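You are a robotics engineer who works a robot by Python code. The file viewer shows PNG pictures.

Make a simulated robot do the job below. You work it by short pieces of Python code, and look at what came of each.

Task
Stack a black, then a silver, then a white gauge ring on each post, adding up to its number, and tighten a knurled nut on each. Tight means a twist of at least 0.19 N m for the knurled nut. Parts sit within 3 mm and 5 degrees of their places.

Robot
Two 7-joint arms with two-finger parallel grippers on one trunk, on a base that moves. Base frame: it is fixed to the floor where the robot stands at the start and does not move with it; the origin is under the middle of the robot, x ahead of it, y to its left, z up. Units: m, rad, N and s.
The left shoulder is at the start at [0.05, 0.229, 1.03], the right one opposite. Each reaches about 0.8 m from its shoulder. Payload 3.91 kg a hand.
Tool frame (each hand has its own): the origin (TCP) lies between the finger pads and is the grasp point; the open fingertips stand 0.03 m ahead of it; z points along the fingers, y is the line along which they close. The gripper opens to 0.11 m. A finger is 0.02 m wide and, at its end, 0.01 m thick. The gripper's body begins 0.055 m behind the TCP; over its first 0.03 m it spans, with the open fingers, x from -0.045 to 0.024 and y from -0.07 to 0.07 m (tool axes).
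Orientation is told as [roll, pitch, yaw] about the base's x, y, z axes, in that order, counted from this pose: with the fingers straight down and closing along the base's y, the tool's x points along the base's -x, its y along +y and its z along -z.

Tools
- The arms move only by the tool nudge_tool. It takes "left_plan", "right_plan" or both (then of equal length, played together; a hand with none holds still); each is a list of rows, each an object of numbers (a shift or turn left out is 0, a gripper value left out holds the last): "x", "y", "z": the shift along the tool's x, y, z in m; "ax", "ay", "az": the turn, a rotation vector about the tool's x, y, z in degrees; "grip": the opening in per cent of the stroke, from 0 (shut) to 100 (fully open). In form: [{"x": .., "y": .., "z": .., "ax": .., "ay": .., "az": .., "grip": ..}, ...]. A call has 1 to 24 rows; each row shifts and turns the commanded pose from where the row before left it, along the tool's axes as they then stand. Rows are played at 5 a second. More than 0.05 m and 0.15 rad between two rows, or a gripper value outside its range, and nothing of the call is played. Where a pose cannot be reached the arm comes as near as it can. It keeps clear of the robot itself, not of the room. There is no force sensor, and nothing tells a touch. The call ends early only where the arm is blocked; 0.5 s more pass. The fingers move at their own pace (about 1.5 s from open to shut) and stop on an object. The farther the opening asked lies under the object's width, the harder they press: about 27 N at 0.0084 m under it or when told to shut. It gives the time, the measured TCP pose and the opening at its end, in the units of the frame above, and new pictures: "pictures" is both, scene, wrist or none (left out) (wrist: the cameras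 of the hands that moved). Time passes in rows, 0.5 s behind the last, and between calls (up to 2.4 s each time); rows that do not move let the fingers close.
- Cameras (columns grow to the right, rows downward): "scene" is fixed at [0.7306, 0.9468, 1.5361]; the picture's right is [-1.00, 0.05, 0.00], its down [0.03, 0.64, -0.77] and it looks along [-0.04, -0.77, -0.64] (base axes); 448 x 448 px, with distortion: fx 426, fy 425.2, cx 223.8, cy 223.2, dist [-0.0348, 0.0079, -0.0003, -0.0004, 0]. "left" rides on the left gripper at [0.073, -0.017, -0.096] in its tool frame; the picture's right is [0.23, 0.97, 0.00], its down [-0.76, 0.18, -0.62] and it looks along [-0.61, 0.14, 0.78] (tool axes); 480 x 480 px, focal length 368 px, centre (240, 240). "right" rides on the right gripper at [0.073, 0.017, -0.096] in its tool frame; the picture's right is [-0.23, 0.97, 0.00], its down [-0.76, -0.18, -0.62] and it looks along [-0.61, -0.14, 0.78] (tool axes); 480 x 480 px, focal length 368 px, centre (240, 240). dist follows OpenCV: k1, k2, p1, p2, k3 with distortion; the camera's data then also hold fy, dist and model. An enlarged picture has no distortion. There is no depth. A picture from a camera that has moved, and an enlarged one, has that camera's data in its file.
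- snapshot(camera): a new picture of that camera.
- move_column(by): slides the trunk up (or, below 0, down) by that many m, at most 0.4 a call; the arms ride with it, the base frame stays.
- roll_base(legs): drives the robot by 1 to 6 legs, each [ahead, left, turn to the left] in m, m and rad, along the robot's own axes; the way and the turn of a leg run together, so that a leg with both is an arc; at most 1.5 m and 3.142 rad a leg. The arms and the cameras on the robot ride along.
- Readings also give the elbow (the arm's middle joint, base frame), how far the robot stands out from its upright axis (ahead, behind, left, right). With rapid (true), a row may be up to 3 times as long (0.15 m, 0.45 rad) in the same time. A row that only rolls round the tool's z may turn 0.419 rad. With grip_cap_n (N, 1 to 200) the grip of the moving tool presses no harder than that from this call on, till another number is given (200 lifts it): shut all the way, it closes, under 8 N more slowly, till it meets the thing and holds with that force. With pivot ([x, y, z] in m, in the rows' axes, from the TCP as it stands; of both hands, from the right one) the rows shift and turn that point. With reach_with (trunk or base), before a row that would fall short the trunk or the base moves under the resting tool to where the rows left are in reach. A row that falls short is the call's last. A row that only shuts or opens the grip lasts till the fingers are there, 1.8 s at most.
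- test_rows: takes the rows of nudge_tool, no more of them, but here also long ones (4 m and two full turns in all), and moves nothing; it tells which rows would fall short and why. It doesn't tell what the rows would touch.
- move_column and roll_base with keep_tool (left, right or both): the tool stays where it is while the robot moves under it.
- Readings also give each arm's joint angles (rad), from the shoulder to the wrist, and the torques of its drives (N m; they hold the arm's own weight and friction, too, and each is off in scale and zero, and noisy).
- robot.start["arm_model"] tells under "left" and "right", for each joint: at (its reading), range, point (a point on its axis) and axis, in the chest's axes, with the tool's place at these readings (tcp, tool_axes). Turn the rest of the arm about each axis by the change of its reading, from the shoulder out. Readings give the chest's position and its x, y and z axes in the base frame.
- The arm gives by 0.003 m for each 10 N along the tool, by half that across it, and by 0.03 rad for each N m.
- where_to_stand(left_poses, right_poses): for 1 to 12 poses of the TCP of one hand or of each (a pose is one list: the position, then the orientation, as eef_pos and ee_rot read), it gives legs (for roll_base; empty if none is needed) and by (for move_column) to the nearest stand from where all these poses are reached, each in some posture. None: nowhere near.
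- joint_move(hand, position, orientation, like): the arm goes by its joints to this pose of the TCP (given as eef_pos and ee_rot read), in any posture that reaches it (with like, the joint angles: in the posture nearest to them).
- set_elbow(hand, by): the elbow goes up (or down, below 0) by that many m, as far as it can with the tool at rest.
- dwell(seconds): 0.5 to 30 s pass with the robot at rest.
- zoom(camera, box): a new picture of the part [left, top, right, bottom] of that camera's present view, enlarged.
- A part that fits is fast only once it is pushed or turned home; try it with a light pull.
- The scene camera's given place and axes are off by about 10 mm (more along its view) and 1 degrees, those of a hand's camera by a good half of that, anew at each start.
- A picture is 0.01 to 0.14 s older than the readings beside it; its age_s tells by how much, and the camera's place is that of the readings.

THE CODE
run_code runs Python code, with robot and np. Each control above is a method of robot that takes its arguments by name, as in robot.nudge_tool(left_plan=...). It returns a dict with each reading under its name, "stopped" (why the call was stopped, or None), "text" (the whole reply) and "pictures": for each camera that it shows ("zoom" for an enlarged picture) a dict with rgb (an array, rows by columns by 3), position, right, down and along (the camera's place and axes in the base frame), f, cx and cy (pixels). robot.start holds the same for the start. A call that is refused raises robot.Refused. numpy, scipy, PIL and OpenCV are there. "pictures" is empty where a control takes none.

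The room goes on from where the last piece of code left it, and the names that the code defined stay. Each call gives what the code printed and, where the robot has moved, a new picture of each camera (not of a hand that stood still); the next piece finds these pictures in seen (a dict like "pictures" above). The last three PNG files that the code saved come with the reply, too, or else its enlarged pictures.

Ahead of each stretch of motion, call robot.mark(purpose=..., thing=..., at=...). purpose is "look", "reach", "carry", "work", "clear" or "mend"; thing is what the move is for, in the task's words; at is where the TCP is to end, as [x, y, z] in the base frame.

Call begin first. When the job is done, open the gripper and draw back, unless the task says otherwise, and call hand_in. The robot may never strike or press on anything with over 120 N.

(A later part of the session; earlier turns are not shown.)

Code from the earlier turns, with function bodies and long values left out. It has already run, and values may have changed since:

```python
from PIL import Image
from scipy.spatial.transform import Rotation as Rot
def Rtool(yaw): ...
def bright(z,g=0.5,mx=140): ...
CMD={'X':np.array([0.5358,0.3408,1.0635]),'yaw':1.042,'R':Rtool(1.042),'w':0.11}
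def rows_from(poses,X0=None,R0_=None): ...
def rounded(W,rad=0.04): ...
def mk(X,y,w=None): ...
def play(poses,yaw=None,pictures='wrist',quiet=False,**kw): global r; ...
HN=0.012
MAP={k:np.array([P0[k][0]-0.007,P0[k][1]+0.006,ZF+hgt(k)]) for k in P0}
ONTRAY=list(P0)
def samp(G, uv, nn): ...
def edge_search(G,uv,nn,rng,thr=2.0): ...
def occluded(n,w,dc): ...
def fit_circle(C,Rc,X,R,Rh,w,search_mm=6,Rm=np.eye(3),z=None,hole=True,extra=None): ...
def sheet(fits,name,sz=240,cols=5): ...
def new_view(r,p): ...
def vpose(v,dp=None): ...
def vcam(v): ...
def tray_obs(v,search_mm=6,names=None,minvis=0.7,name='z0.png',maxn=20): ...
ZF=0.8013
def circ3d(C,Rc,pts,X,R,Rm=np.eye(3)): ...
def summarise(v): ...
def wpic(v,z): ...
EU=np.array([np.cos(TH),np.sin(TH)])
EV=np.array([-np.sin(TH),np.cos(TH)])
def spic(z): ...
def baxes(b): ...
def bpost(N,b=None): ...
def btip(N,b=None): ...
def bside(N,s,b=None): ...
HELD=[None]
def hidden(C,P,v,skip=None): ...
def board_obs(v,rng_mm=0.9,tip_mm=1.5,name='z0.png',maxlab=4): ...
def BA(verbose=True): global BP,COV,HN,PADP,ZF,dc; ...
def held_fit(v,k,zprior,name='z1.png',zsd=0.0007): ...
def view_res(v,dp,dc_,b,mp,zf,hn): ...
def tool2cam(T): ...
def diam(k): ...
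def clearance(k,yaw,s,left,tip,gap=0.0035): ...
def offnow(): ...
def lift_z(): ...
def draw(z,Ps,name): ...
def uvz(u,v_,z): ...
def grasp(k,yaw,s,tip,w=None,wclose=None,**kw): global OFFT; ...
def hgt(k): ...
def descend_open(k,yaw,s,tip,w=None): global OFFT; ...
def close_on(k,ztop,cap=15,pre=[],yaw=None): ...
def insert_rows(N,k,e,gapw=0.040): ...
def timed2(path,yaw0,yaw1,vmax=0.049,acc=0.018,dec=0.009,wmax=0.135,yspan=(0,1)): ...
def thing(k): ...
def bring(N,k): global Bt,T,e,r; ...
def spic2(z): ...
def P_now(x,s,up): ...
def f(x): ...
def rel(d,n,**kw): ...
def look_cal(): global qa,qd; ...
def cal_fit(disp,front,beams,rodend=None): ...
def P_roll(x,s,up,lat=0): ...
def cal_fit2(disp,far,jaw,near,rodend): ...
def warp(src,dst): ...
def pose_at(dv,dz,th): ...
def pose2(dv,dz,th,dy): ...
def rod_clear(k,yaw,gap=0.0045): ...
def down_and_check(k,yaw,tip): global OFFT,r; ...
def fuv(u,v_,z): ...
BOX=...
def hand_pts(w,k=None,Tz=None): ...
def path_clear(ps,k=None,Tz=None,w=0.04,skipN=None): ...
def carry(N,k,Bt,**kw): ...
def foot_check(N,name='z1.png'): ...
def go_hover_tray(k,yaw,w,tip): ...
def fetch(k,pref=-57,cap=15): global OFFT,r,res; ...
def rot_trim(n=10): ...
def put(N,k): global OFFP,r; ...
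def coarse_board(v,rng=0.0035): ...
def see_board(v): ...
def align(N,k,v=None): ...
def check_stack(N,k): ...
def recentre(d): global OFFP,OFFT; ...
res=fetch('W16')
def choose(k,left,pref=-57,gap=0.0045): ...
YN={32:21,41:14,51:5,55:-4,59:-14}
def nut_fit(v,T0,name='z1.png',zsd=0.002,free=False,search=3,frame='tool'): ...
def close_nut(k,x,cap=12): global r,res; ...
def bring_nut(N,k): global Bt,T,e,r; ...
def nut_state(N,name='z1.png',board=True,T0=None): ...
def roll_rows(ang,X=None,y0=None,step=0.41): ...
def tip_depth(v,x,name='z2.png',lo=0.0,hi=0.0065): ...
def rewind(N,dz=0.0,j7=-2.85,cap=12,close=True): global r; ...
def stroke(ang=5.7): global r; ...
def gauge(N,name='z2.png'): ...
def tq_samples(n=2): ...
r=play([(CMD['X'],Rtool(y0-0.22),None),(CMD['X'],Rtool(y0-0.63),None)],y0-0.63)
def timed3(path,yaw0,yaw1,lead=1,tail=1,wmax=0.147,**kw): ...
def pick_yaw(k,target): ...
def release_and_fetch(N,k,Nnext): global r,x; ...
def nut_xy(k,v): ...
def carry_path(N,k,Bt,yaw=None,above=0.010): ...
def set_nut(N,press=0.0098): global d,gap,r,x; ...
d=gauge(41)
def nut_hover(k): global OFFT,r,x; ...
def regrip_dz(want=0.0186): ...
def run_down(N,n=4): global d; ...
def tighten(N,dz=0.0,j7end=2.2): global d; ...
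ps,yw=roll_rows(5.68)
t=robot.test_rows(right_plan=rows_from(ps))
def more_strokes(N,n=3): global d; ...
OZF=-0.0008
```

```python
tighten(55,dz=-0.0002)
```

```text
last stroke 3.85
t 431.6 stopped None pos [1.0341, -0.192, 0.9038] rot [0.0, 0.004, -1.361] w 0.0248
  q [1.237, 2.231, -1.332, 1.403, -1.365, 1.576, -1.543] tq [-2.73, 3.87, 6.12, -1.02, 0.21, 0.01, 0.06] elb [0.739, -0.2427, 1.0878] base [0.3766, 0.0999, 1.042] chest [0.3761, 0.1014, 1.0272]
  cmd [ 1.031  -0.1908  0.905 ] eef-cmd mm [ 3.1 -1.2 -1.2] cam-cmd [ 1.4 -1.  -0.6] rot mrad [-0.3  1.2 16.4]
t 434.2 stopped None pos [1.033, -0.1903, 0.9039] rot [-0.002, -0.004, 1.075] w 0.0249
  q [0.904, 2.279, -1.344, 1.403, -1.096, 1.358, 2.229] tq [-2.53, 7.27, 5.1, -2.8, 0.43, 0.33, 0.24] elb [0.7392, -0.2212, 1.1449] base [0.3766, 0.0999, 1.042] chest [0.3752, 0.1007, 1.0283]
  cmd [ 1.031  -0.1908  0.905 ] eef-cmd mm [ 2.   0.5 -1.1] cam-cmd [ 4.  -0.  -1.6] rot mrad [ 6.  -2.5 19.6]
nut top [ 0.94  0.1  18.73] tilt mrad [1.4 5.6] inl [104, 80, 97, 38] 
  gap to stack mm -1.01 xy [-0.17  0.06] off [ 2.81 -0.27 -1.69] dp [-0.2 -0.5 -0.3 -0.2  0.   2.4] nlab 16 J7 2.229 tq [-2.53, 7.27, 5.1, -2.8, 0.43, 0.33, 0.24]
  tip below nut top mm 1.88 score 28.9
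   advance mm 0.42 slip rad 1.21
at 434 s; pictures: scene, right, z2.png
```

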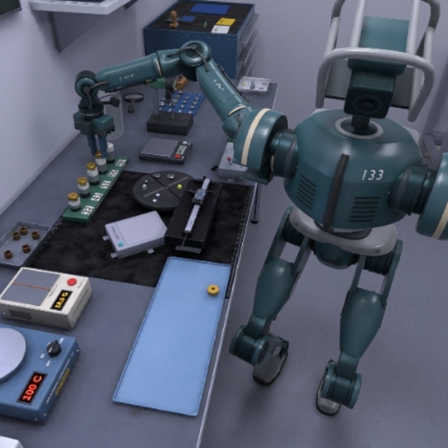

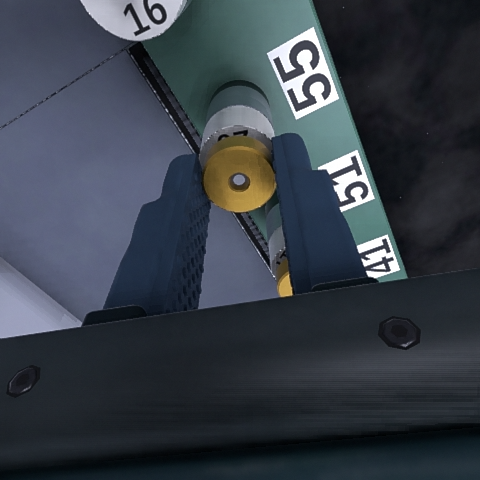

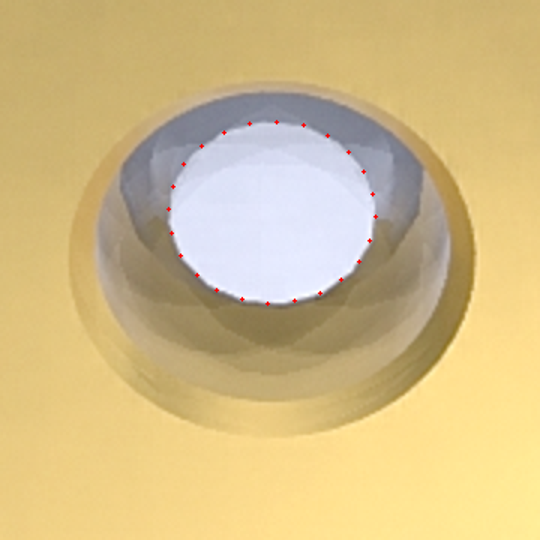

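```python
k='N1';y0=np.degrees(CMD['yaw']);print(y0,pick_yaw(k,round((y0+YN[59])/2)))
for yw in range(-200,-160,4):
    HP=hand_pts(0.035,None,None);W_=np.r_[MAP[k][:2],ZF+0.034]+HP@Rtool(np.radians(yw)).T;u=W_[:,:2]@EU;v_=W_[:,:2]@EV
    dd={nm:round(float(np.sqrt(np.maximum(np.maximum(u0-u,u-u1),0)**2+np.maximum(np.maximum(v0-v_,v_-v1),0)**2+np.maximum(W_[:,2]-zt,0)**2).min()),3) for nm,(u0,u1,v0,v1,zt) in BOX.items() if nm in('stand','rod','beam','caliper')}
    print(yw,round(clearance(k,np.radians(yw),0,ONTRAY,0.004,0.0045)*1000,1),round(rod_clear(k,np.radians(yw))*1000,1),dd)
z=robot.zoom(camera='scene',box=[150,200,270,320])['pictures']['zoom'];Image.fromarray(z['rgb']).resize((900,900),Image.BICUBIC).save('s1.png')
```

```text
-299.55760247675624 (np.int64(-175), np.float64(0.005855760720712757))
-200 10.4 65.2 {'stand': 0.034, 'caliper': 0.101, 'beam': 0.056, 'rod': 0.038}
-196 12.3 64.5 {'stand': 0.031, 'caliper': 0.1, 'beam': 0.057, 'rod': 0.039}
-192 13.8 64.0 {'stand': 0.03, 'caliper': 0.1, 'beam': 0.054, 'rod': 0.042}
-188 11.8 63.8 {'stand': 0.03, 'caliper': 0.101, 'beam': 0.051, 'rod': 0.045}
-184 9.9 63.8 {'stand': 0.03, 'caliper': 0.102, 'beam': 0.049, 'rod': 0.048}
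-180 8.0 64.1 {'stand': 0.032, 'caliper': 0.104, 'beam': 0.047, 'rod': 0.043}
-176 6.3 64.7 {'stand': 0.035, 'caliper': 0.105, 'beam': 0.047, 'rod': 0.039}
-172 4.6 65.2 {'stand': 0.035, 'caliper': 0.104, 'beam': 0.048, 'rod': 0.035}
-168 3.0 65.3 {'stand': 0.033, 'caliper': 0.103, 'beam': 0.049, 'rod': 0.032}
-164 1.6 64.9 {'stand': 0.032, 'caliper': 0.101, 'beam': 0.051, 'rod': 0.029}
at 434 s; pictures: s1.png
```

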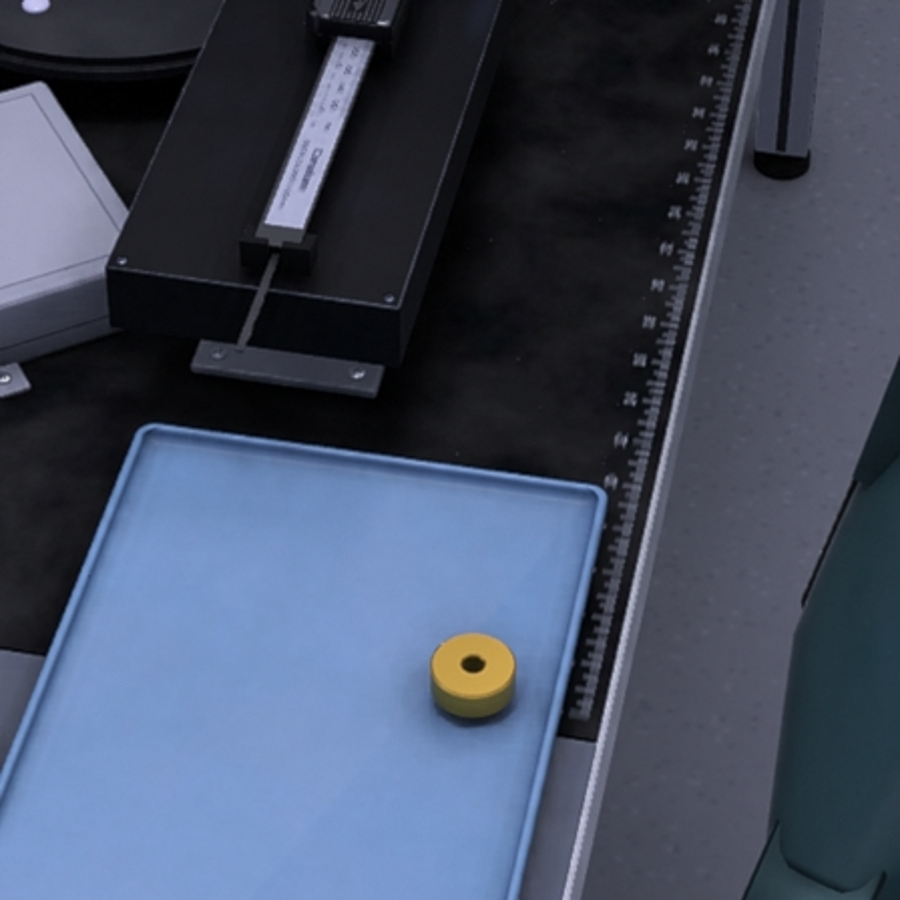

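```python
OFFT=np.array([-0.0026,-0.0041,0.0006])
x=np.r_[HELD[0][1],0,0]
release_and_fetch(55,'N1',59)
print(res, r['right_joint angles'], r['right_elbow'])
```

```text
N1 yaw -300 -> -175 -> -14 clear 5.9
 rows 19 clear (np.float64(0.026173852980227248), 'caliper', 9)
nut top [ 0.58 -1.02 18.84] tilt mrad [-0.4  4.2] inl [113, 105, 94, 42] 
  tip below nut top mm 1.88 score 28.48
t 439.2 stopped None pos [0.7051, 0.3008, 0.8648] rot [0.0, -0.002, -3.043] w 0.035
  q [-0.77, 2.402, 0.763, 2.272, -1.223, 1.08, 2.149] tq [10.19, 1.12, 3.98, -1.75, 0.18, 0.01, -0.02] elb [0.8581, 0.0801, 1.1929] base [0.3766, 0.0999, 1.042] chest [0.3765, 0.1019, 1.0296]
  cmd [0.7092 0.3051 0.8653] eef-cmd mm [-4.1 -4.3 -0.5] cam-cmd [-4.6 -3.9  0.9] rot mrad [-0.8  4.9 11.1]
nut top [ 1.81 -1.03 48.31] tilt mrad [0.1 3.9] inl [120, 88, 120, 46] 
 seen - map [-0.24  1.17]
 cur [-4.1 -5.3  0.2]
nut top [ 0.17  1.27 20.64] tilt mrad [-0.3  5. ] inl [120, 85, 120, 46] 
 off [-4.4 -4.   1. ] [10.26, 1.4, 4.03, -1.59, 0.15, 0.02, 0.04]
t 441.4 stopped None pos [0.7075, 0.3022, 0.838] rot [0.0, -0.001, -3.04] w 0.0254
  q [-0.845, 2.421, 0.738, 2.265, -1.311, 1.025, 2.183] tq [10.29, 1.41, 4.11, -1.51, 0.19, 0.06, -0.02] elb [0.8653, 0.0949, 1.1757] base [0.3766, 0.0999, 1.042] chest [0.3765, 0.1019, 1.0292]
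  cmd [0.7107 0.3062 0.8368] eef-cmd mm [-3.2 -4.   1.2] cam-cmd [-3.3 -3.9 -0.1] rot mrad [-2.5  3.9 14. ]
nut top [-0.03  0.06 19.8 ] tilt mrad [-1.2  3.8] inl [119, 59, 120, 42] 
(array([-0.00002757,  0.0000584 ,  0.01979522]), array([0.0000259 , 0.00007461, 0.03382749]), None) [-0.845, 2.421, 0.738, 2.265, -1.311, 1.025, 2.183] [0.8653, 0.0949, 1.1757]
at 441 s; pictures: scene, right, z1.png
```

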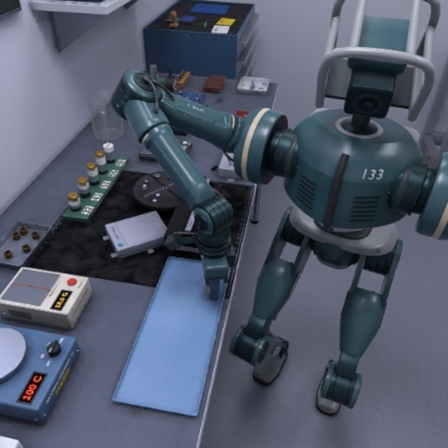

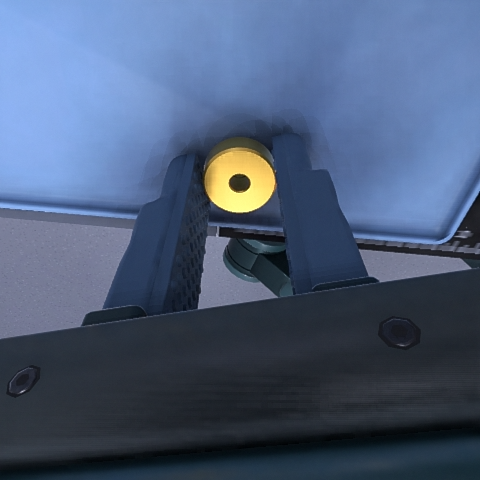

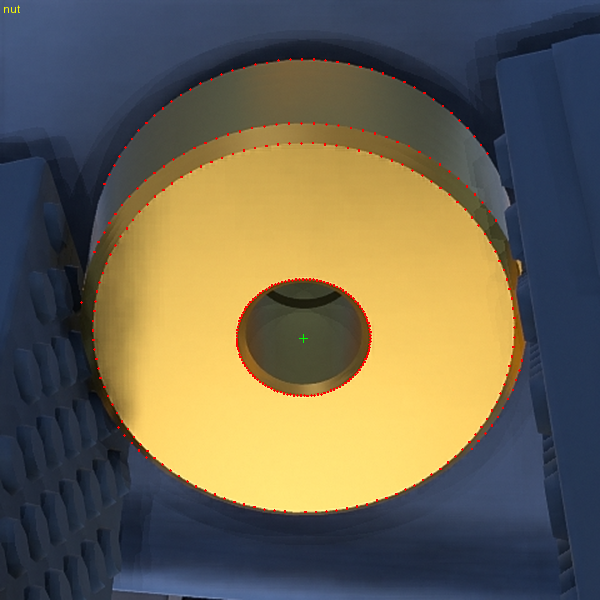

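```python
OFFP=np.array([0.0034,-0.0011,-0.0012])
T,Bt,_=res
ps,yw=carry_path(59,'N1',Bt,yaw=np.radians(YN[59]),above=0.009)
print(path_clear(ps,'N1',Bt[2]-hgt('N1'),diam('N1'),skipN=59))
for p in ps: print(p[0].round(3),round(np.degrees(np.arctan2(p[1][1,0],p[1][0,0]))))
t=robot.test_rows(right_plan=rows_from(ps));print(t['text']);print({k:v for k,v in t.items() if k!='text'})
print([(j.get('range')) for j in robot.start['arm_model']['right']['joints']] if 'joints' in robot.start['arm_model']['right'] else robot.start['arm_model']['right'])
```

```text
max turn/row 0.148 rows 21
(np.float64(0.025334191457485566), 'post55', 20)
[0.711 0.306 0.845] 5
[0.711 0.306 0.87 ] 11
[0.711 0.306 0.911] 20
[0.721 0.288 0.949] 28
[0.743 0.247 0.954] 37
[0.765 0.206 0.955] 45
[0.788 0.165 0.957] 54
[0.81  0.124 0.958] 62
[0.832 0.083 0.959] 71
[0.855 0.043 0.961] 79
[0.877 0.002 0.962] 88
[ 0.899 -0.039  0.964] 96
[ 0.922 -0.08   0.965] 105
[ 0.944 -0.121  0.966] 113
[ 0.966 -0.162  0.968] 122
[ 0.985 -0.197  0.969] 130
[ 1.001 -0.226  0.97 ] 138
[ 1.013 -0.247  0.963] 147
[ 1.016 -0.253  0.946] 155
[ 1.016 -0.253  0.935] 164
[ 1.016 -0.253  0.931] 166
right hand would fall short: row 9, 10, 11, 12, 13, 14, 15, 16, 17, 19, 20 (row 9: joint 1, 6 at its end (1 is at the shoulder); short by 0.023 m and 0.07 rad; another posture of the arm reaches the last pose; with reach_with the robot looks for a place from which the rows are in reach)
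{'stopped': None, 'right hand would fall short': 'row 9, 10, 11, 12, 13, 14, 15, 16, 17, 19, 20 (row 9: joint 1, 6 at its end (1 is at the shoulder); short by 0.023 m and 0.07 rad; another posture of the arm reaches the last pose; with reach_with the robot looks for a place from which the rows are in reach)', 'pictures': {}}
{'at': [1.8312, 0.21869, -1.04702, 1.89159, -1.10549, 2.00992, -1.29469], 'range': [[-1.15192, 2.96706], [-0.40143, 2.56563], [-2.56563, 2.56563], [0.03491, 2.51327], [-2.86234, 2.86234], [-2.00713, 2.00713], [-3.00197, 3.00197]], 'point': [[0.05, -0.1646, 0.0], [0.05, -0.229, 0.0], [0.1377, -0.2492, 0.0234], [0.3435, -0.2793, 0.0886], [0.338, -0.1945, 0.1375], [0.2875, -0.0169, 0.2243], [0.2875, -0.0169, 0.1693]], 'axis': [[0.0, -1.0, 0.0], [0.2575, 0.0, -0.9663], [0.9433, -0.2169, 0.2514], [-0.3278, -0.4882, 0.8088], [-0.2473, 0.8706, 0.4253], [-0.9619, -0.2733, 0.0], [0.0, 0.0001, -1.0]], 'slides': [False, False, False, False, False, False, False], 'tcp': [0.2875, -0.0169, 0.0343], 'tool_axes': [[-1.0, -0.0007, 0.0], [-0.0007, 1.0, 0.0001], [0.0, 0.0001, -1.0]]}
at 441 s; pictures: scene
```

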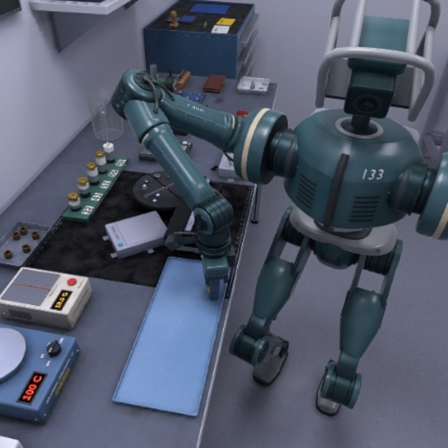

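```python
def carry_var(N,Bt,yaw,z1,f0,via=None,above=0.009,vmax0=0.049):
    tgt=btip(N)+[0,0,above]-Rtool(yaw)@Bt-OFFP;X0=CMD['X'];zt=max(z1,tgt[2]+0.04)
    W=[X0,np.r_[X0[:2],z1]]+([np.asarray(via)] if via is not None else [])+[np.r_[tgt[:2],zt],tgt];rad=[0.04]+([0.15] if via is not None else [])+[min(0.06,zt-tgt[2]-0.01)]
    path=rounded(W,rad);y0=CMD['yaw'];vmax=vmax0
    while True:
        X,_=timed2(path,0,0,vmax=vmax,dec=0.008);n=len(X)
        pr=np.linalg.norm(X[:,:2]-X0[:2],axis=1)/np.linalg.norm(tgt[:2]-X0[:2])
        w=np.clip((np.maximum.accumulate(X[:,2])-X0[2]-0.018)/0.02,0,1)*(pr>=f0);w[-1]=0.25
        s_=w/w.sum()*(yaw-y0)
        if np.abs(s_).max()<=0.148 or n>=24: break
        vmax*=0.97
    y=y0+np.cumsum(s_)
    return mk(X,y),y[-1],np.abs(s_).max()
out={}
for yd in (-14,-60,-110):
    for z1 in (0.952,1.0):
        for f0 in (0,0.5):
            ps,yw,m=carry_var(59,Bt,np.radians(yd),z1,f0)
            if m>0.149: print(yd,z1,f0,'too fast');continue
            t=robot.test_rows(right_plan=rows_from(ps));print(yd,z1,f0,len(ps),t['text'][:170])
```

```text
-14 0.952 0 21 right hand would fall short: row 9, 10, 11, 12, 13, 14, 15, 16, 17, 19, 20 (row 9: joint 1, 6 at its end (1 is at the shoulder); short by 0.023 m and 0.07 rad; another po
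-14 0.952 0.5 too fast
-14 1.0 0 22 right hand would fall short: row 9 (row 9: joint 6 at its end (1 is at the shoulder); short by 0.033 m and 0.087 rad; another posture of the arm reaches the last pose; wi
-14 1.0 0.5 too fast
-60 0.952 0 21 right hand would fall short: row 9, 10, 11, 12, 13, 14, 15, 16, 17, 18 (row 9: joint 1, 6 at its end (1 is at the shoulder); short by 0.023 m and 0.052 rad; another postu
-60 0.952 0.5 too fast
-60 1.0 0 22 right hand would fall short: row 9 (row 9: joint 6 at its end (1 is at the shoulder); short by 0.032 m and 0.07 rad; another posture of the arm reaches the last pose; wit
-60 1.0 0.5 too fast
-110 0.952 0 21 right hand would fall short: row 9, 10, 11, 12, 13, 14, 15, 16, 17, 18 (row 9: joint 1, 6 at its end (1 is at the shoulder); short by 0.023 m and 0.035 rad; another postu
-110 0.952 0.5 21 right hand would fall short: row 9, 10, 11, 12, 13, 14, 15, 16, 17, 18 (row 9: joint 1, 6 at its end (1 is at the shoulder); short by 0.023 m and 0.0 rad; another posture
-110 1.0 0 22 right hand would fall short: row 9 (row 9: joint 6 at its end (1 is at the shoulder); short by 0.032 m and 0.035 rad; another posture of the arm reaches the last pose; wi
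-110 1.0 0.5 22 right hand would fall short: row 9 (row 9: joint 6 at its end (1 is at the shoulder); short by 0.032 m and 0.0 rad; another posture of the arm reaches the last pose; with
at 441 s; pictures: scene
```

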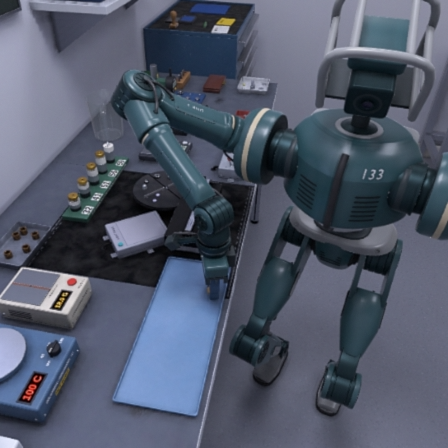

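```python
mid=(CMD['X']+btip(59))/2;dirn=(btip(59)-CMD['X'])[:2];dirn/=np.linalg.norm(dirn);nrm=np.array([-dirn[1],dirn[0]])
print(mid,nrm)
for z1,zm in ((0.952,0.96),(0.96,1.02),(0.97,1.08),(1.03,1.04)):
    for b in (-0.08,-0.04,0,0.05):
        via=np.r_[mid[:2]+b*nrm,zm]
        ps,yw,m=carry_var(59,Bt,np.radians(-14),z1,0,via)
        if m>0.149 or len(ps)>24: print(z1,zm,b,'too long',len(ps));continue
        t=robot.test_rows(right_plan=rows_from(ps));print(z1,zm,b,len(ps),t['text'][:150].replace('right hand would fall short:',''))
```

```text
[0.86504835 0.0259871  0.86176256] [0.87594229 0.48241591]
0.952 0.96 -0.08 21  row 7, 8, 9, 10, 11, 12, 13, 14, 15, 16, 17, 18, 19, 20 (row 7: joint 4 at its end (1 is at the shoulder); short by 0.006
0.952 0.96 -0.04 21  row 9, 10, 11, 12, 13, 14, 15, 16, 17, 18, 19, 20 (row 9: joint 1, 4, 6 at its end (1 is at the shoulder); short by 0.029
0.952 0.96 0 21  row 9, 10, 11, 12, 13, 14, 15, 16, 17, 19, 20 (row 9: joint 1, 6 at its end (1 is at the shoulder); short by 0.021 m and 
0.952 0.96 0.05 21  row 9, 10, 11, 12, 13, 14, 15, 16, 17 (row 9: joint 1, 6 at its end (1 is at the shoulder); short by 0.007 m and 0.017 ra
0.96 1.02 -0.08 21  row 8 (row 8: joint 6 at its end (1 is at the shoulder); short by 0.022 m and 0.07 rad; another posture of the arm reache
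0.96 1.02 -0.04 21  row 8 (row 8: joint 6 at its end (1 is at the shoulder); short by 0.021 m and 0.07 rad; another posture of the arm reache
0.96 1.02 0 21  row 8 (row 8: joint 6 at its end (1 is at the shoulder); short by 0.018 m and 0.052 rad; another posture of the arm reach
0.96 1.02 0.05 21  row 8 (row 8: joint 6 at its end (1 is at the shoulder); short by 0.011 m and 0.035 rad; another posture of the arm reach
0.97 1.08 -0.08 22 every row is in reach
0.97 1.08 -0.04 22 every row is in reach
0.97 1.08 0 22 every row is in reach
0.97 1.08 0.05 22 every row is in reach
1.03 1.04 -0.08 23 every row is in reach
1.03 1.04 -0.04 23 every row is in reach
1.03 1.04 0 23 every row is in reach
1.03 1.04 0.05 23 every row is in reach
at 441 s; pictures: scene
```

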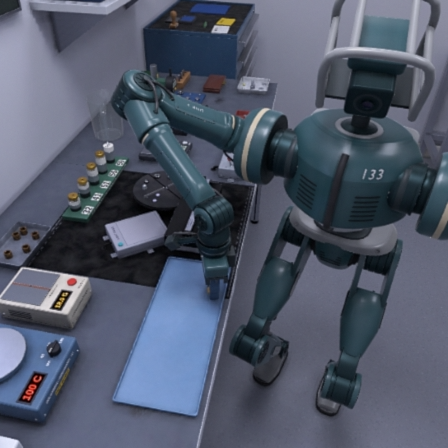

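```python
via=np.r_[mid[:2]+0.03*nrm,1.09]
ps,yw,m=carry_var(59,Bt,np.radians(-14),0.98,0,via)
c=path_clear(ps,'N1',Bt[2]-hgt('N1'),diam('N1'),skipN=59);print(len(ps),m,c,[round(p[0][2],3) for p in ps])
t=robot.test_rows(right_plan=rows_from(ps));print(t['text'])
assert 'every row' in t['text'] and c[0]>0.015 and m<0.149 and len(ps)<=24
N,k=59,'N1'
robot.mark(purpose='carry',thing='knurled nut',at=[float(a) for a in btip(N)+[0,0,Bt[2]]])
r=play(ps,yw);assert not r['stopped']
v=new_view(r,r['pictures']['right']);f1=see_board(v);x,inl=nut_fit(v,T)
T=x[:3].copy();Bt=T+Rot.from_rotvec([x[3],x[4],0]).apply([0,0,HN]);HELD[0]=(k,T)
Xt,Rt=vpose(v);e=Xt+Rt@Bt-btip(N);print('bottom - tip',(e*1000).round(2),'off',(offnow()*1000).round(2),'dp',(v['dp']*1000).round(1),'lab',[(a,b) for a,b,_ in v['lab']][::2],'tips',[a for a,_ in v['tip']],'rot',(Rot.from_matrix(Rt@CMD['R'].T).as_rotvec()*1000).round(1))
sheet(f1,'z0.png')
```

```text
22 0.13982011082659834 (np.float64(0.02533419145748554), 'post55', 21) [np.float64(0.846), np.float64(0.872), np.float64(0.915), np.float64(0.962), np.float64(0.993), np.float64(1.008), np.float64(1.024), np.float64(1.039), np.float64(1.053), np.float64(1.062), np.float64(1.066), np.float64(1.064), np.float64(1.056), np.float64(1.043), np.float64(1.028), np.float64(1.012), np.float64(0.999), np.float64(0.986), np.float64(0.965), np.float64(0.947), np.float64(0.935), np.float64(0.931)]
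every row is in reach
t 446.9 stopped None pos [1.0187, -0.2536, 0.9296] rot [0.003, 0.007, -0.229] w 0.0254
  q [1.328, 2.276, -1.293, 1.264, -1.445, 1.709, -2.854] tq [-3.93, 2.78, 5.54, -0.29, 0.28, -0.01, 0.05] elb [0.7215, -0.2526, 1.0779] base [0.3766, 0.0999, 1.042] chest [0.3763, 0.1013, 1.0287]
  cmd [ 1.016  -0.2532  0.9307] eef-cmd mm [ 2.7 -0.4 -1.1] cam-cmd [ 1.8  0.1 -0.9] rot mrad [ 3.5  3.1 15.6]
nut top [ 0.18  0.05 19.74] tilt mrad [0.2 3.3] inl [101, 72, 111, 40] 
bottom - tip [-0.55  0.05  9.35] off [ 3.13 -1.12 -0.91] dp [ 0.8 -1.   0.1 -0.2 -0.2 -0.2] lab [(59, 0), (59, 1), (59, 2), (59, 3), (55, 0), (55, 3)] tips [] rot [ 3.3  2.9 15.3]
at 447 s; pictures: scene, right, z1.png, z0.png
```

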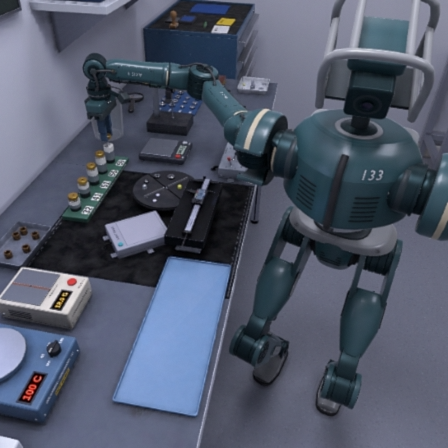

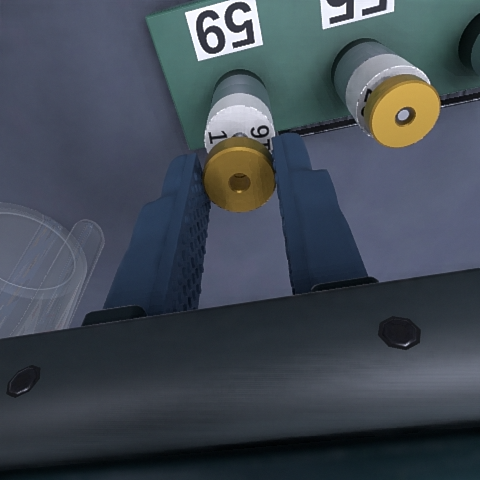

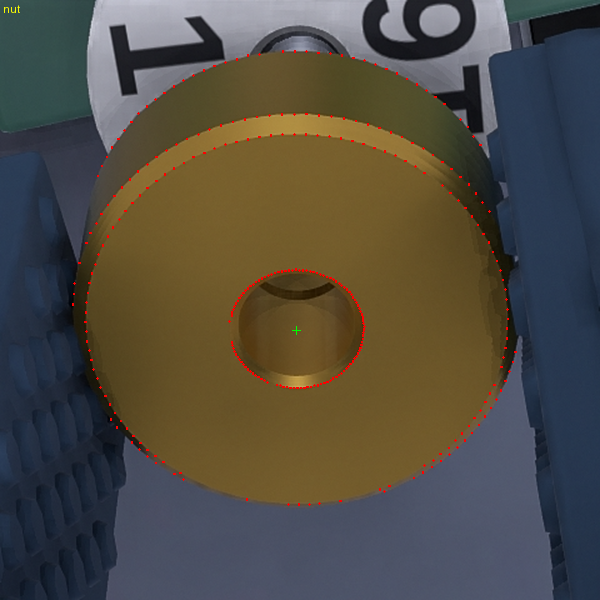

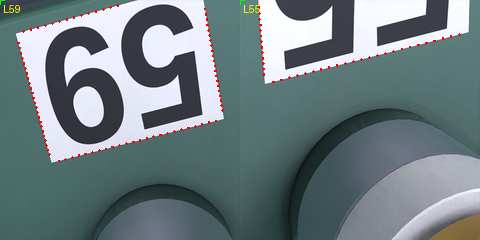

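```python
zw=robot.zoom(camera='right',box=[0,170,170,340])['pictures']['zoom'];Image.fromarray(bright(zw,0.8,130)).resize((900,900),Image.BICUBIC).save('s1.png')
zs=robot.zoom(camera='scene',box=[65,70,150,155])['pictures']['zoom'];Image.fromarray(bright(zs,1.0,130)).resize((900,900),Image.BICUBIC).save('s2.png')
for z in (zw,zs): print({k:(np.round(v,4) if k!='rgb' else v.shape) for k,v in z.items() if k in('rgb','position','right','down','along','f','cx','cy')})
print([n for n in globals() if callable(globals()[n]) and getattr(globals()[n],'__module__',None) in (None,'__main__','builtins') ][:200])
```

```text
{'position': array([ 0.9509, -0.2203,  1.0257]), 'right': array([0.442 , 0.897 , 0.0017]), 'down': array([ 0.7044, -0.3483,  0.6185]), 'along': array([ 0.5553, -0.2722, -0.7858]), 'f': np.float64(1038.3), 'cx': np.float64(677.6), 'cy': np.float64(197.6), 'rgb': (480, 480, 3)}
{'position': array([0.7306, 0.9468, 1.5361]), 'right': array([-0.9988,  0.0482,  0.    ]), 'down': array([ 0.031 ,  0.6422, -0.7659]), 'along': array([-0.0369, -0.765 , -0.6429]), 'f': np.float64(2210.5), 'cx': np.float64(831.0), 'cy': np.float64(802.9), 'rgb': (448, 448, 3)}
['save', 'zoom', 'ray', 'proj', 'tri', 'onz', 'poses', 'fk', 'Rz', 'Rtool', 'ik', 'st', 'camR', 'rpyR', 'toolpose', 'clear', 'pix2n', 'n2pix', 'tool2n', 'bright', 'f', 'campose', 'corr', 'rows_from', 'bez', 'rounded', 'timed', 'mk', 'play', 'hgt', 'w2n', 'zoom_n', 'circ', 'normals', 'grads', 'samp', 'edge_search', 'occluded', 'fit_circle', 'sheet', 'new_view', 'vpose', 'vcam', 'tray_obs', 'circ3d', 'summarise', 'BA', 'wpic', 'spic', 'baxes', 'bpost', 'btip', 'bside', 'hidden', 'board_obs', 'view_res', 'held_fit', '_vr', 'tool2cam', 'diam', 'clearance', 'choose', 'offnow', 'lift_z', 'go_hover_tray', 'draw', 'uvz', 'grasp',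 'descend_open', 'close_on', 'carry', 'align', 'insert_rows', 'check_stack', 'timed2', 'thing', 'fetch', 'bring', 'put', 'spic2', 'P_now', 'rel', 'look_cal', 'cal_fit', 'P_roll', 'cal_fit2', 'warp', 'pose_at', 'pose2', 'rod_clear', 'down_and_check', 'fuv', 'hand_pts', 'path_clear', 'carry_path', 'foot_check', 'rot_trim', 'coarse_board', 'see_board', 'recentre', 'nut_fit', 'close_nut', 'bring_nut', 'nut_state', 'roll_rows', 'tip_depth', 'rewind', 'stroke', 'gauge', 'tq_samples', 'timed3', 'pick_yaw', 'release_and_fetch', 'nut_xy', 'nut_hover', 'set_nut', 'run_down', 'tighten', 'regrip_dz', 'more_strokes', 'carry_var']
at 447 s; pictures: s1.png, s2.png
```

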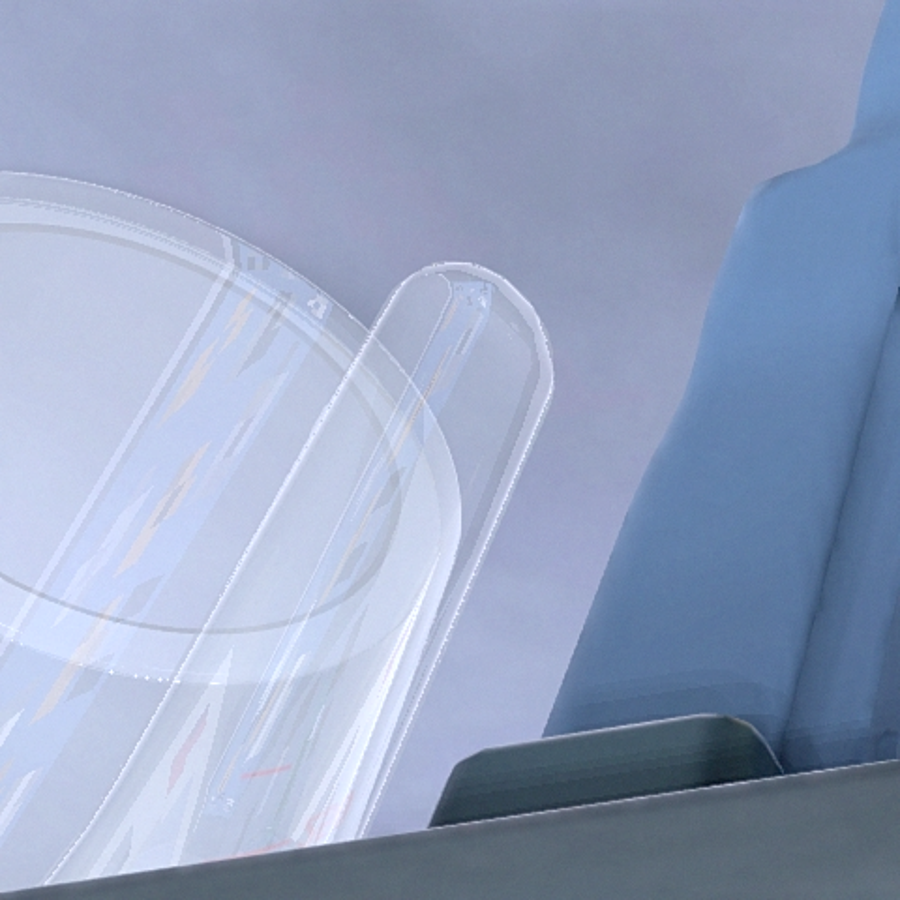

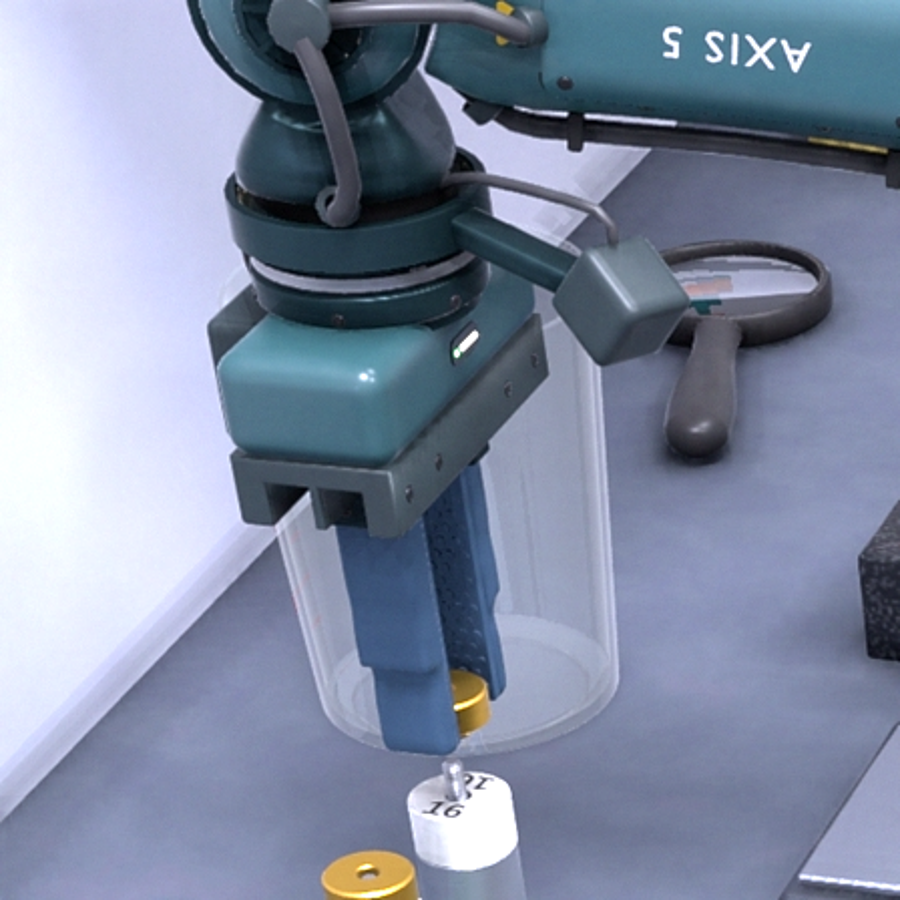

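```python
def rayz(z,p,S):
    p=np.array(p,float)*z['rgb'].shape[1]/S;dv=np.array(z['along'])+np.array(z['right'])*(p[0]-z['cx'])/z['f']+np.array(z['down'])*(p[1]-z['cy'])/z['f'];return np.array(z['position']),dv
def atz(z,p,h,S=900):
    C,dv=rayz(z,p,S);return C+dv*(h-C[2])/dv[2]
def fitc(P):
    A=np.c_[2*P,np.ones(len(P))];s=np.linalg.lstsq(A,(P**2).sum(1),rcond=None)[0];return s[:2],np.sqrt(s[2]+s[:2]@s[:2])
Pw=np.array([atz(zw,p,0.80)[:2] for p in [(0,172),(120,187),(230,240),(330,312),(420,400),(460,500),(440,590),(350,660),(240,683),(120,676),(0,635)]]);cj,rj=fitc(Pw)
Ps=np.array([atz(zs,p,0.80)[:2] for p in [(325,712),(350,738),(400,752),(470,755),(540,745),(595,718),(618,680),(585,632),(520,617)]]);cs,rs=fitc(Ps)
print('jug wrist',cj,rj,'uv',cj@EU,cj@EV,' scene',cs,rs);P59=bpost(59)[:2];print('dist to post',np.linalg.norm(cj-P59),'post',P59)
for h in (0.81,0.82,0.83,0.84,0.85):
    for p in [(415,275),(460,262),(520,295),(552,380)]:
        q=atz(zw,p,h)[:2];print(h,p,q.round(3),'from jug',np.linalg.norm(q-cj).round(3),'from post',np.linalg.norm(q-P59).round(3))
s0=robot.start['pictures']['scene'];Image.fromarray(s0['rgb'][75:155,70:150]).resize((900,900),Image.BICUBIC).save('s1.png')
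import glob;print(len(glob.glob('*.png')),[g for g in glob.glob('*.png') if 'zoom' not in g][:40])
```

```text
jug wrist [ 1.04674072 -0.46441149] 0.051058014753510385 uv 1.1224458311055026 -0.22684693052208987  scene [ 1.07414319 -0.44335049] 0.04990189382091566
dist to post 0.2119853523477458 post [ 1.01935599 -0.25420239]
0.81 (415, 275) [ 1.037 -0.392] from jug 0.073 from post 0.139
0.81 (460, 262) [ 1.038 -0.385] from jug 0.08 from post 0.132
0.81 (520, 295) [ 1.046 -0.381] from jug 0.083 from post 0.13
0.81 (552, 380) [ 1.06  -0.387] from jug 0.079 from post 0.139
0.82 (415, 275) [ 1.033 -0.384] from jug 0.082 from post 0.13
0.82 (460, 262) [ 1.034 -0.377] from jug 0.088 from post 0.124
0.82 (520, 295) [ 1.042 -0.374] from jug 0.091 from post 0.122
0.82 (552, 380) [ 1.055 -0.379] from jug 0.086 from post 0.13
0.83 (415, 275) [ 1.029 -0.376] from jug 0.09 from post 0.122
0.83 (460, 262) [ 1.03 -0.37] from jug 0.096 from post 0.116
0.83 (520, 295) [ 1.037 -0.366] from jug 0.099 from post 0.113
0.83 (552, 380) [ 1.05  -0.371] from jug 0.093 from post 0.121
0.84 (415, 275) [ 1.025 -0.368] from jug 0.099 from post 0.114
0.84 (460, 262) [ 1.026 -0.362] from jug 0.105 from post 0.108
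0.84 (520, 295) [ 1.033 -0.359] from jug 0.107 from post 0.105
0.84 (552, 380) [ 1.045 -0.364] from jug 0.101 from post 0.112
0.85 (415, 275) [ 1.021 -0.36 ] from jug 0.108 from post 0.106
0.85 (460, 262) [ 1.022 -0.354] from jug 0.113 from post 0.1
0.85 (520, 295) [ 1.028 -0.351] from jug 0.115 from post 0.098
0.85 (552, 380) [ 1.04  -0.356] from jug 0.109 from post 0.104
6 ['z0.png', 's2.png', 'z1.png', 's1.png', 'placed.png', 'z2.png']
at 447 s; pictures: s1.png
```

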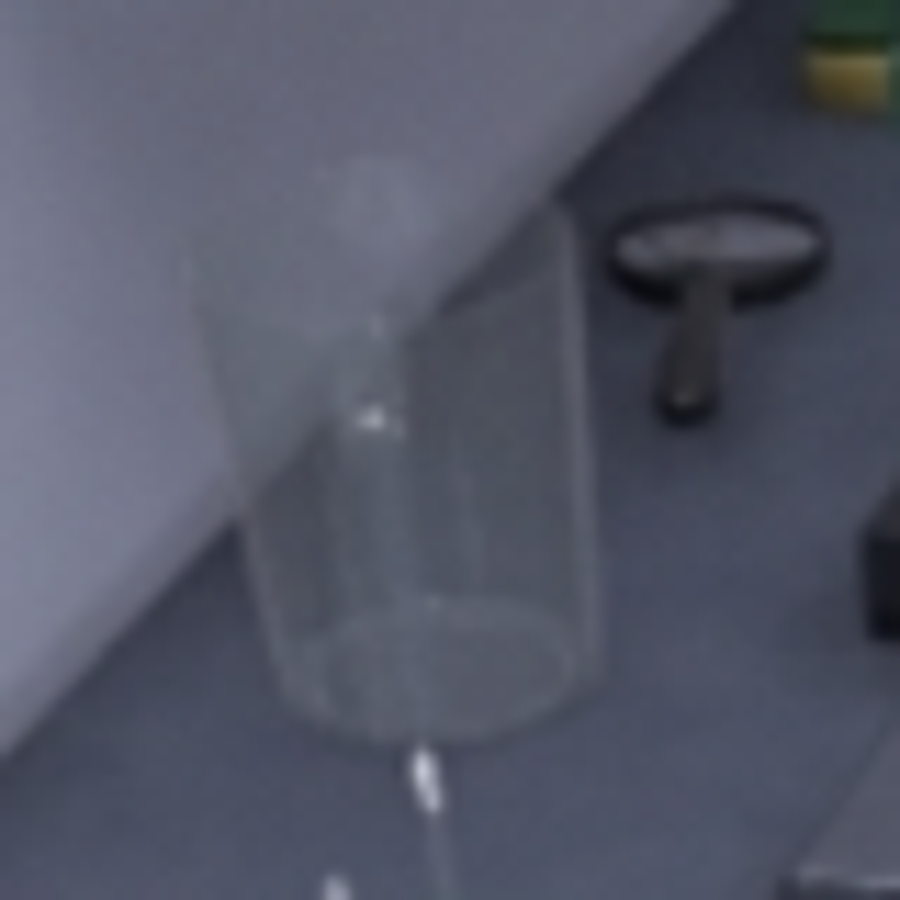

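```python
import cv2
K=np.array([[426,0,223.8],[0,425.2,223.2],[0,0,1]]);D=np.array([-0.0348,0.0079,-0.0003,-0.0004,0])
def sray(p):
    q=np.array(p,float)/11.25+[70,75];n=cv2.undistortPoints(q.reshape(1,1,2),K,D).ravel()
    return np.array(zs['position']),np.array(zs['along'])+np.array(zs['right'])*n[0]+np.array(zs['down'])*n[1]
def aty(p,y): C,dv=sray(p);return C+dv*(y-C[1])/dv[1]
C,dv=sray((443,672));b0=C+dv*(0.8-C[2])/dv[2];print('base',b0)
print('rim centre',aty((382,243),b0[1]),'rim L/R',aty((188,260),b0[1]),aty((575,225),b0[1]))
for o in (0.07,0.08,0.09,0.10,0.11): print(o,'handle top',(aty((372,418),b0[1]+o)-np.r_[b0[:2],0]).round(3),'low end',(aty((410,720),b0[1]+o)-np.r_[b0[:2],0]).round(3))
print('TCP z at work',btip(59)[2]+0.0205)
```

```text
base [ 1.0747606 -0.4432064  0.8      ]
rim centre [ 1.06883091 -0.4432064   0.94378156] rim L/R [ 1.12756684 -0.4432064   0.93996487] [ 1.01047766 -0.4432064   0.94795827]
0.07 handle top [-0.011  0.07   0.92 ] low end [-0.005  0.07   0.821]
0.08 handle top [-0.013  0.08   0.925] low end [-0.007  0.08   0.827]
0.09 handle top [-0.016  0.09   0.929] low end [-0.01   0.09   0.832]
0.1 handle top [-0.018  0.1    0.934] low end [-0.012  0.1    0.837]
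0.11 handle top [-0.021  0.11   0.939] low end [-0.015  0.11   0.843]
TCP z at work 0.9071932677836426
at 447 s; pictures: none, as the robot has not moved
```

```python
BOX['handle']=(1.06,1.11,-0.17,-0.12,0.942)
OZF=-0.0014
set_nut(59,press=0.0098)
```

```text
t 448.5 stopped None pos [1.0198, -0.2553, 0.9126] rot [0.0, 0.006, -0.233] w 0.0254
  q [1.351, 2.276, -1.349, 1.278, -1.449, 1.667, -2.848] tq [-3.4, 1.65, 3.97, -0.26, 0.51, -0.04, -0.06] elb [0.7224, -0.2549, 1.072] base [0.3766, 0.0999, 1.042] chest [0.376, 0.1015, 1.0288]
  cmd [ 1.0165 -0.2533  0.9116] eef-cmd mm [ 3.3 -2.   1. ] cam-cmd [ 3.3 -1.7  0.8] rot mrad [ 2.8  1.6 13.6]
nut top [ 0.21  0.05 19.94] tilt mrad [ 2.6 -3.1] inl [110, 75, 104, 43] 
  gap to stack mm 2.86 xy [ 0.05 -0.12] off [ 3.1  -1.23  0.86] dp [-0.2  0.6 -0.1  0.2  0.  -0.3] nlab 12 J7 -2.848 tq [-3.4, 1.65, 3.97, -0.26, 0.51, -0.04, -0.06]
  tip below nut top mm 5.9 score 10.49
at 449 s; pictures: scene, right, z1.png, z2.png
```

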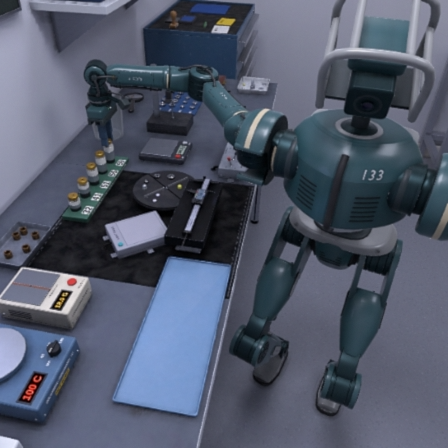

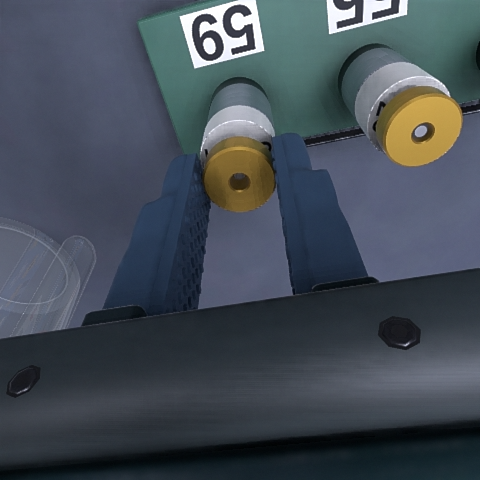

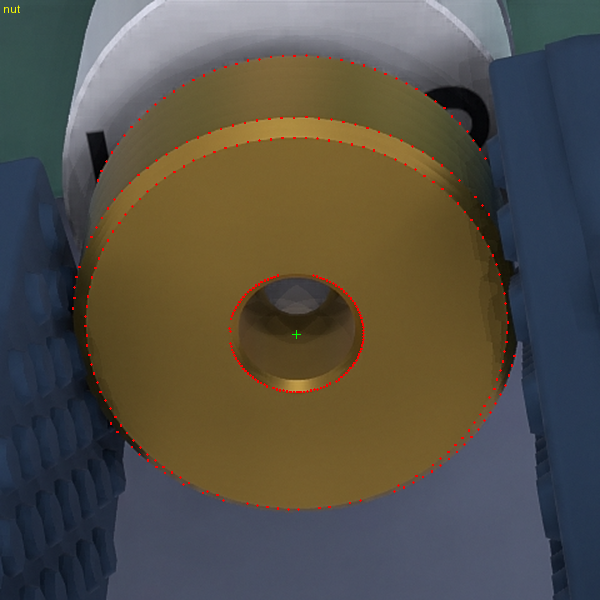

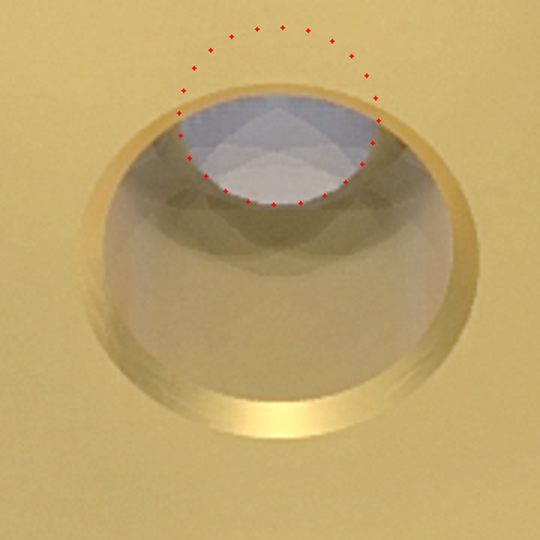

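```python
ps,yw=roll_rows(5.7);t=robot.test_rows(right_plan=rows_from(ps));print(t['text'],path_clear(ps,w=0.036,skipN=59));assert 'every row' in t['text']
run_down(59,1)
```

```text
every row is in reach (np.float64(0.017818634579503903), 'post55', 9)
t 451.9 stopped None pos [1.0204, -0.2554, 0.9114] rot [0.003, 0.001, 0.349] w 0.0254
  q [0.949, 2.328, -1.435, 1.283, -1.068, 1.389, 2.768] tq [-3.65, 6.82, 3.73, -2.04, 0.18, 0.08, 0.07] elb [0.7227, -0.2323, 1.1455] base [0.3766, 0.0999, 1.042] chest [0.3748, 0.1011, 1.0291]
  cmd [ 1.0165 -0.2533  0.9116] eef-cmd mm [ 3.9 -2.1 -0.2] cam-cmd [ 3.7 -0.7 -1.3] rot mrad [ 2.9 -2.2  8.7]
nut top [ 0.2   0.08 19.58] tilt mrad [4.6 5.8] inl [97, 89, 96, 42] 
  gap to stack mm 2.13 xy [-0.07  0.12] off [ 2.95 -0.92 -0.24] dp [-0.8  0.5  0.5  0.1  0.2 13.1] nlab 20 J7 2.768 tq [-3.65, 6.82, 3.73, -2.04, 0.18, 0.08, 0.07]
  tip below nut top mm 4.96 score 13.47
   advance mm 0.94
at 452 s; pictures: scene, right, z2.png
```

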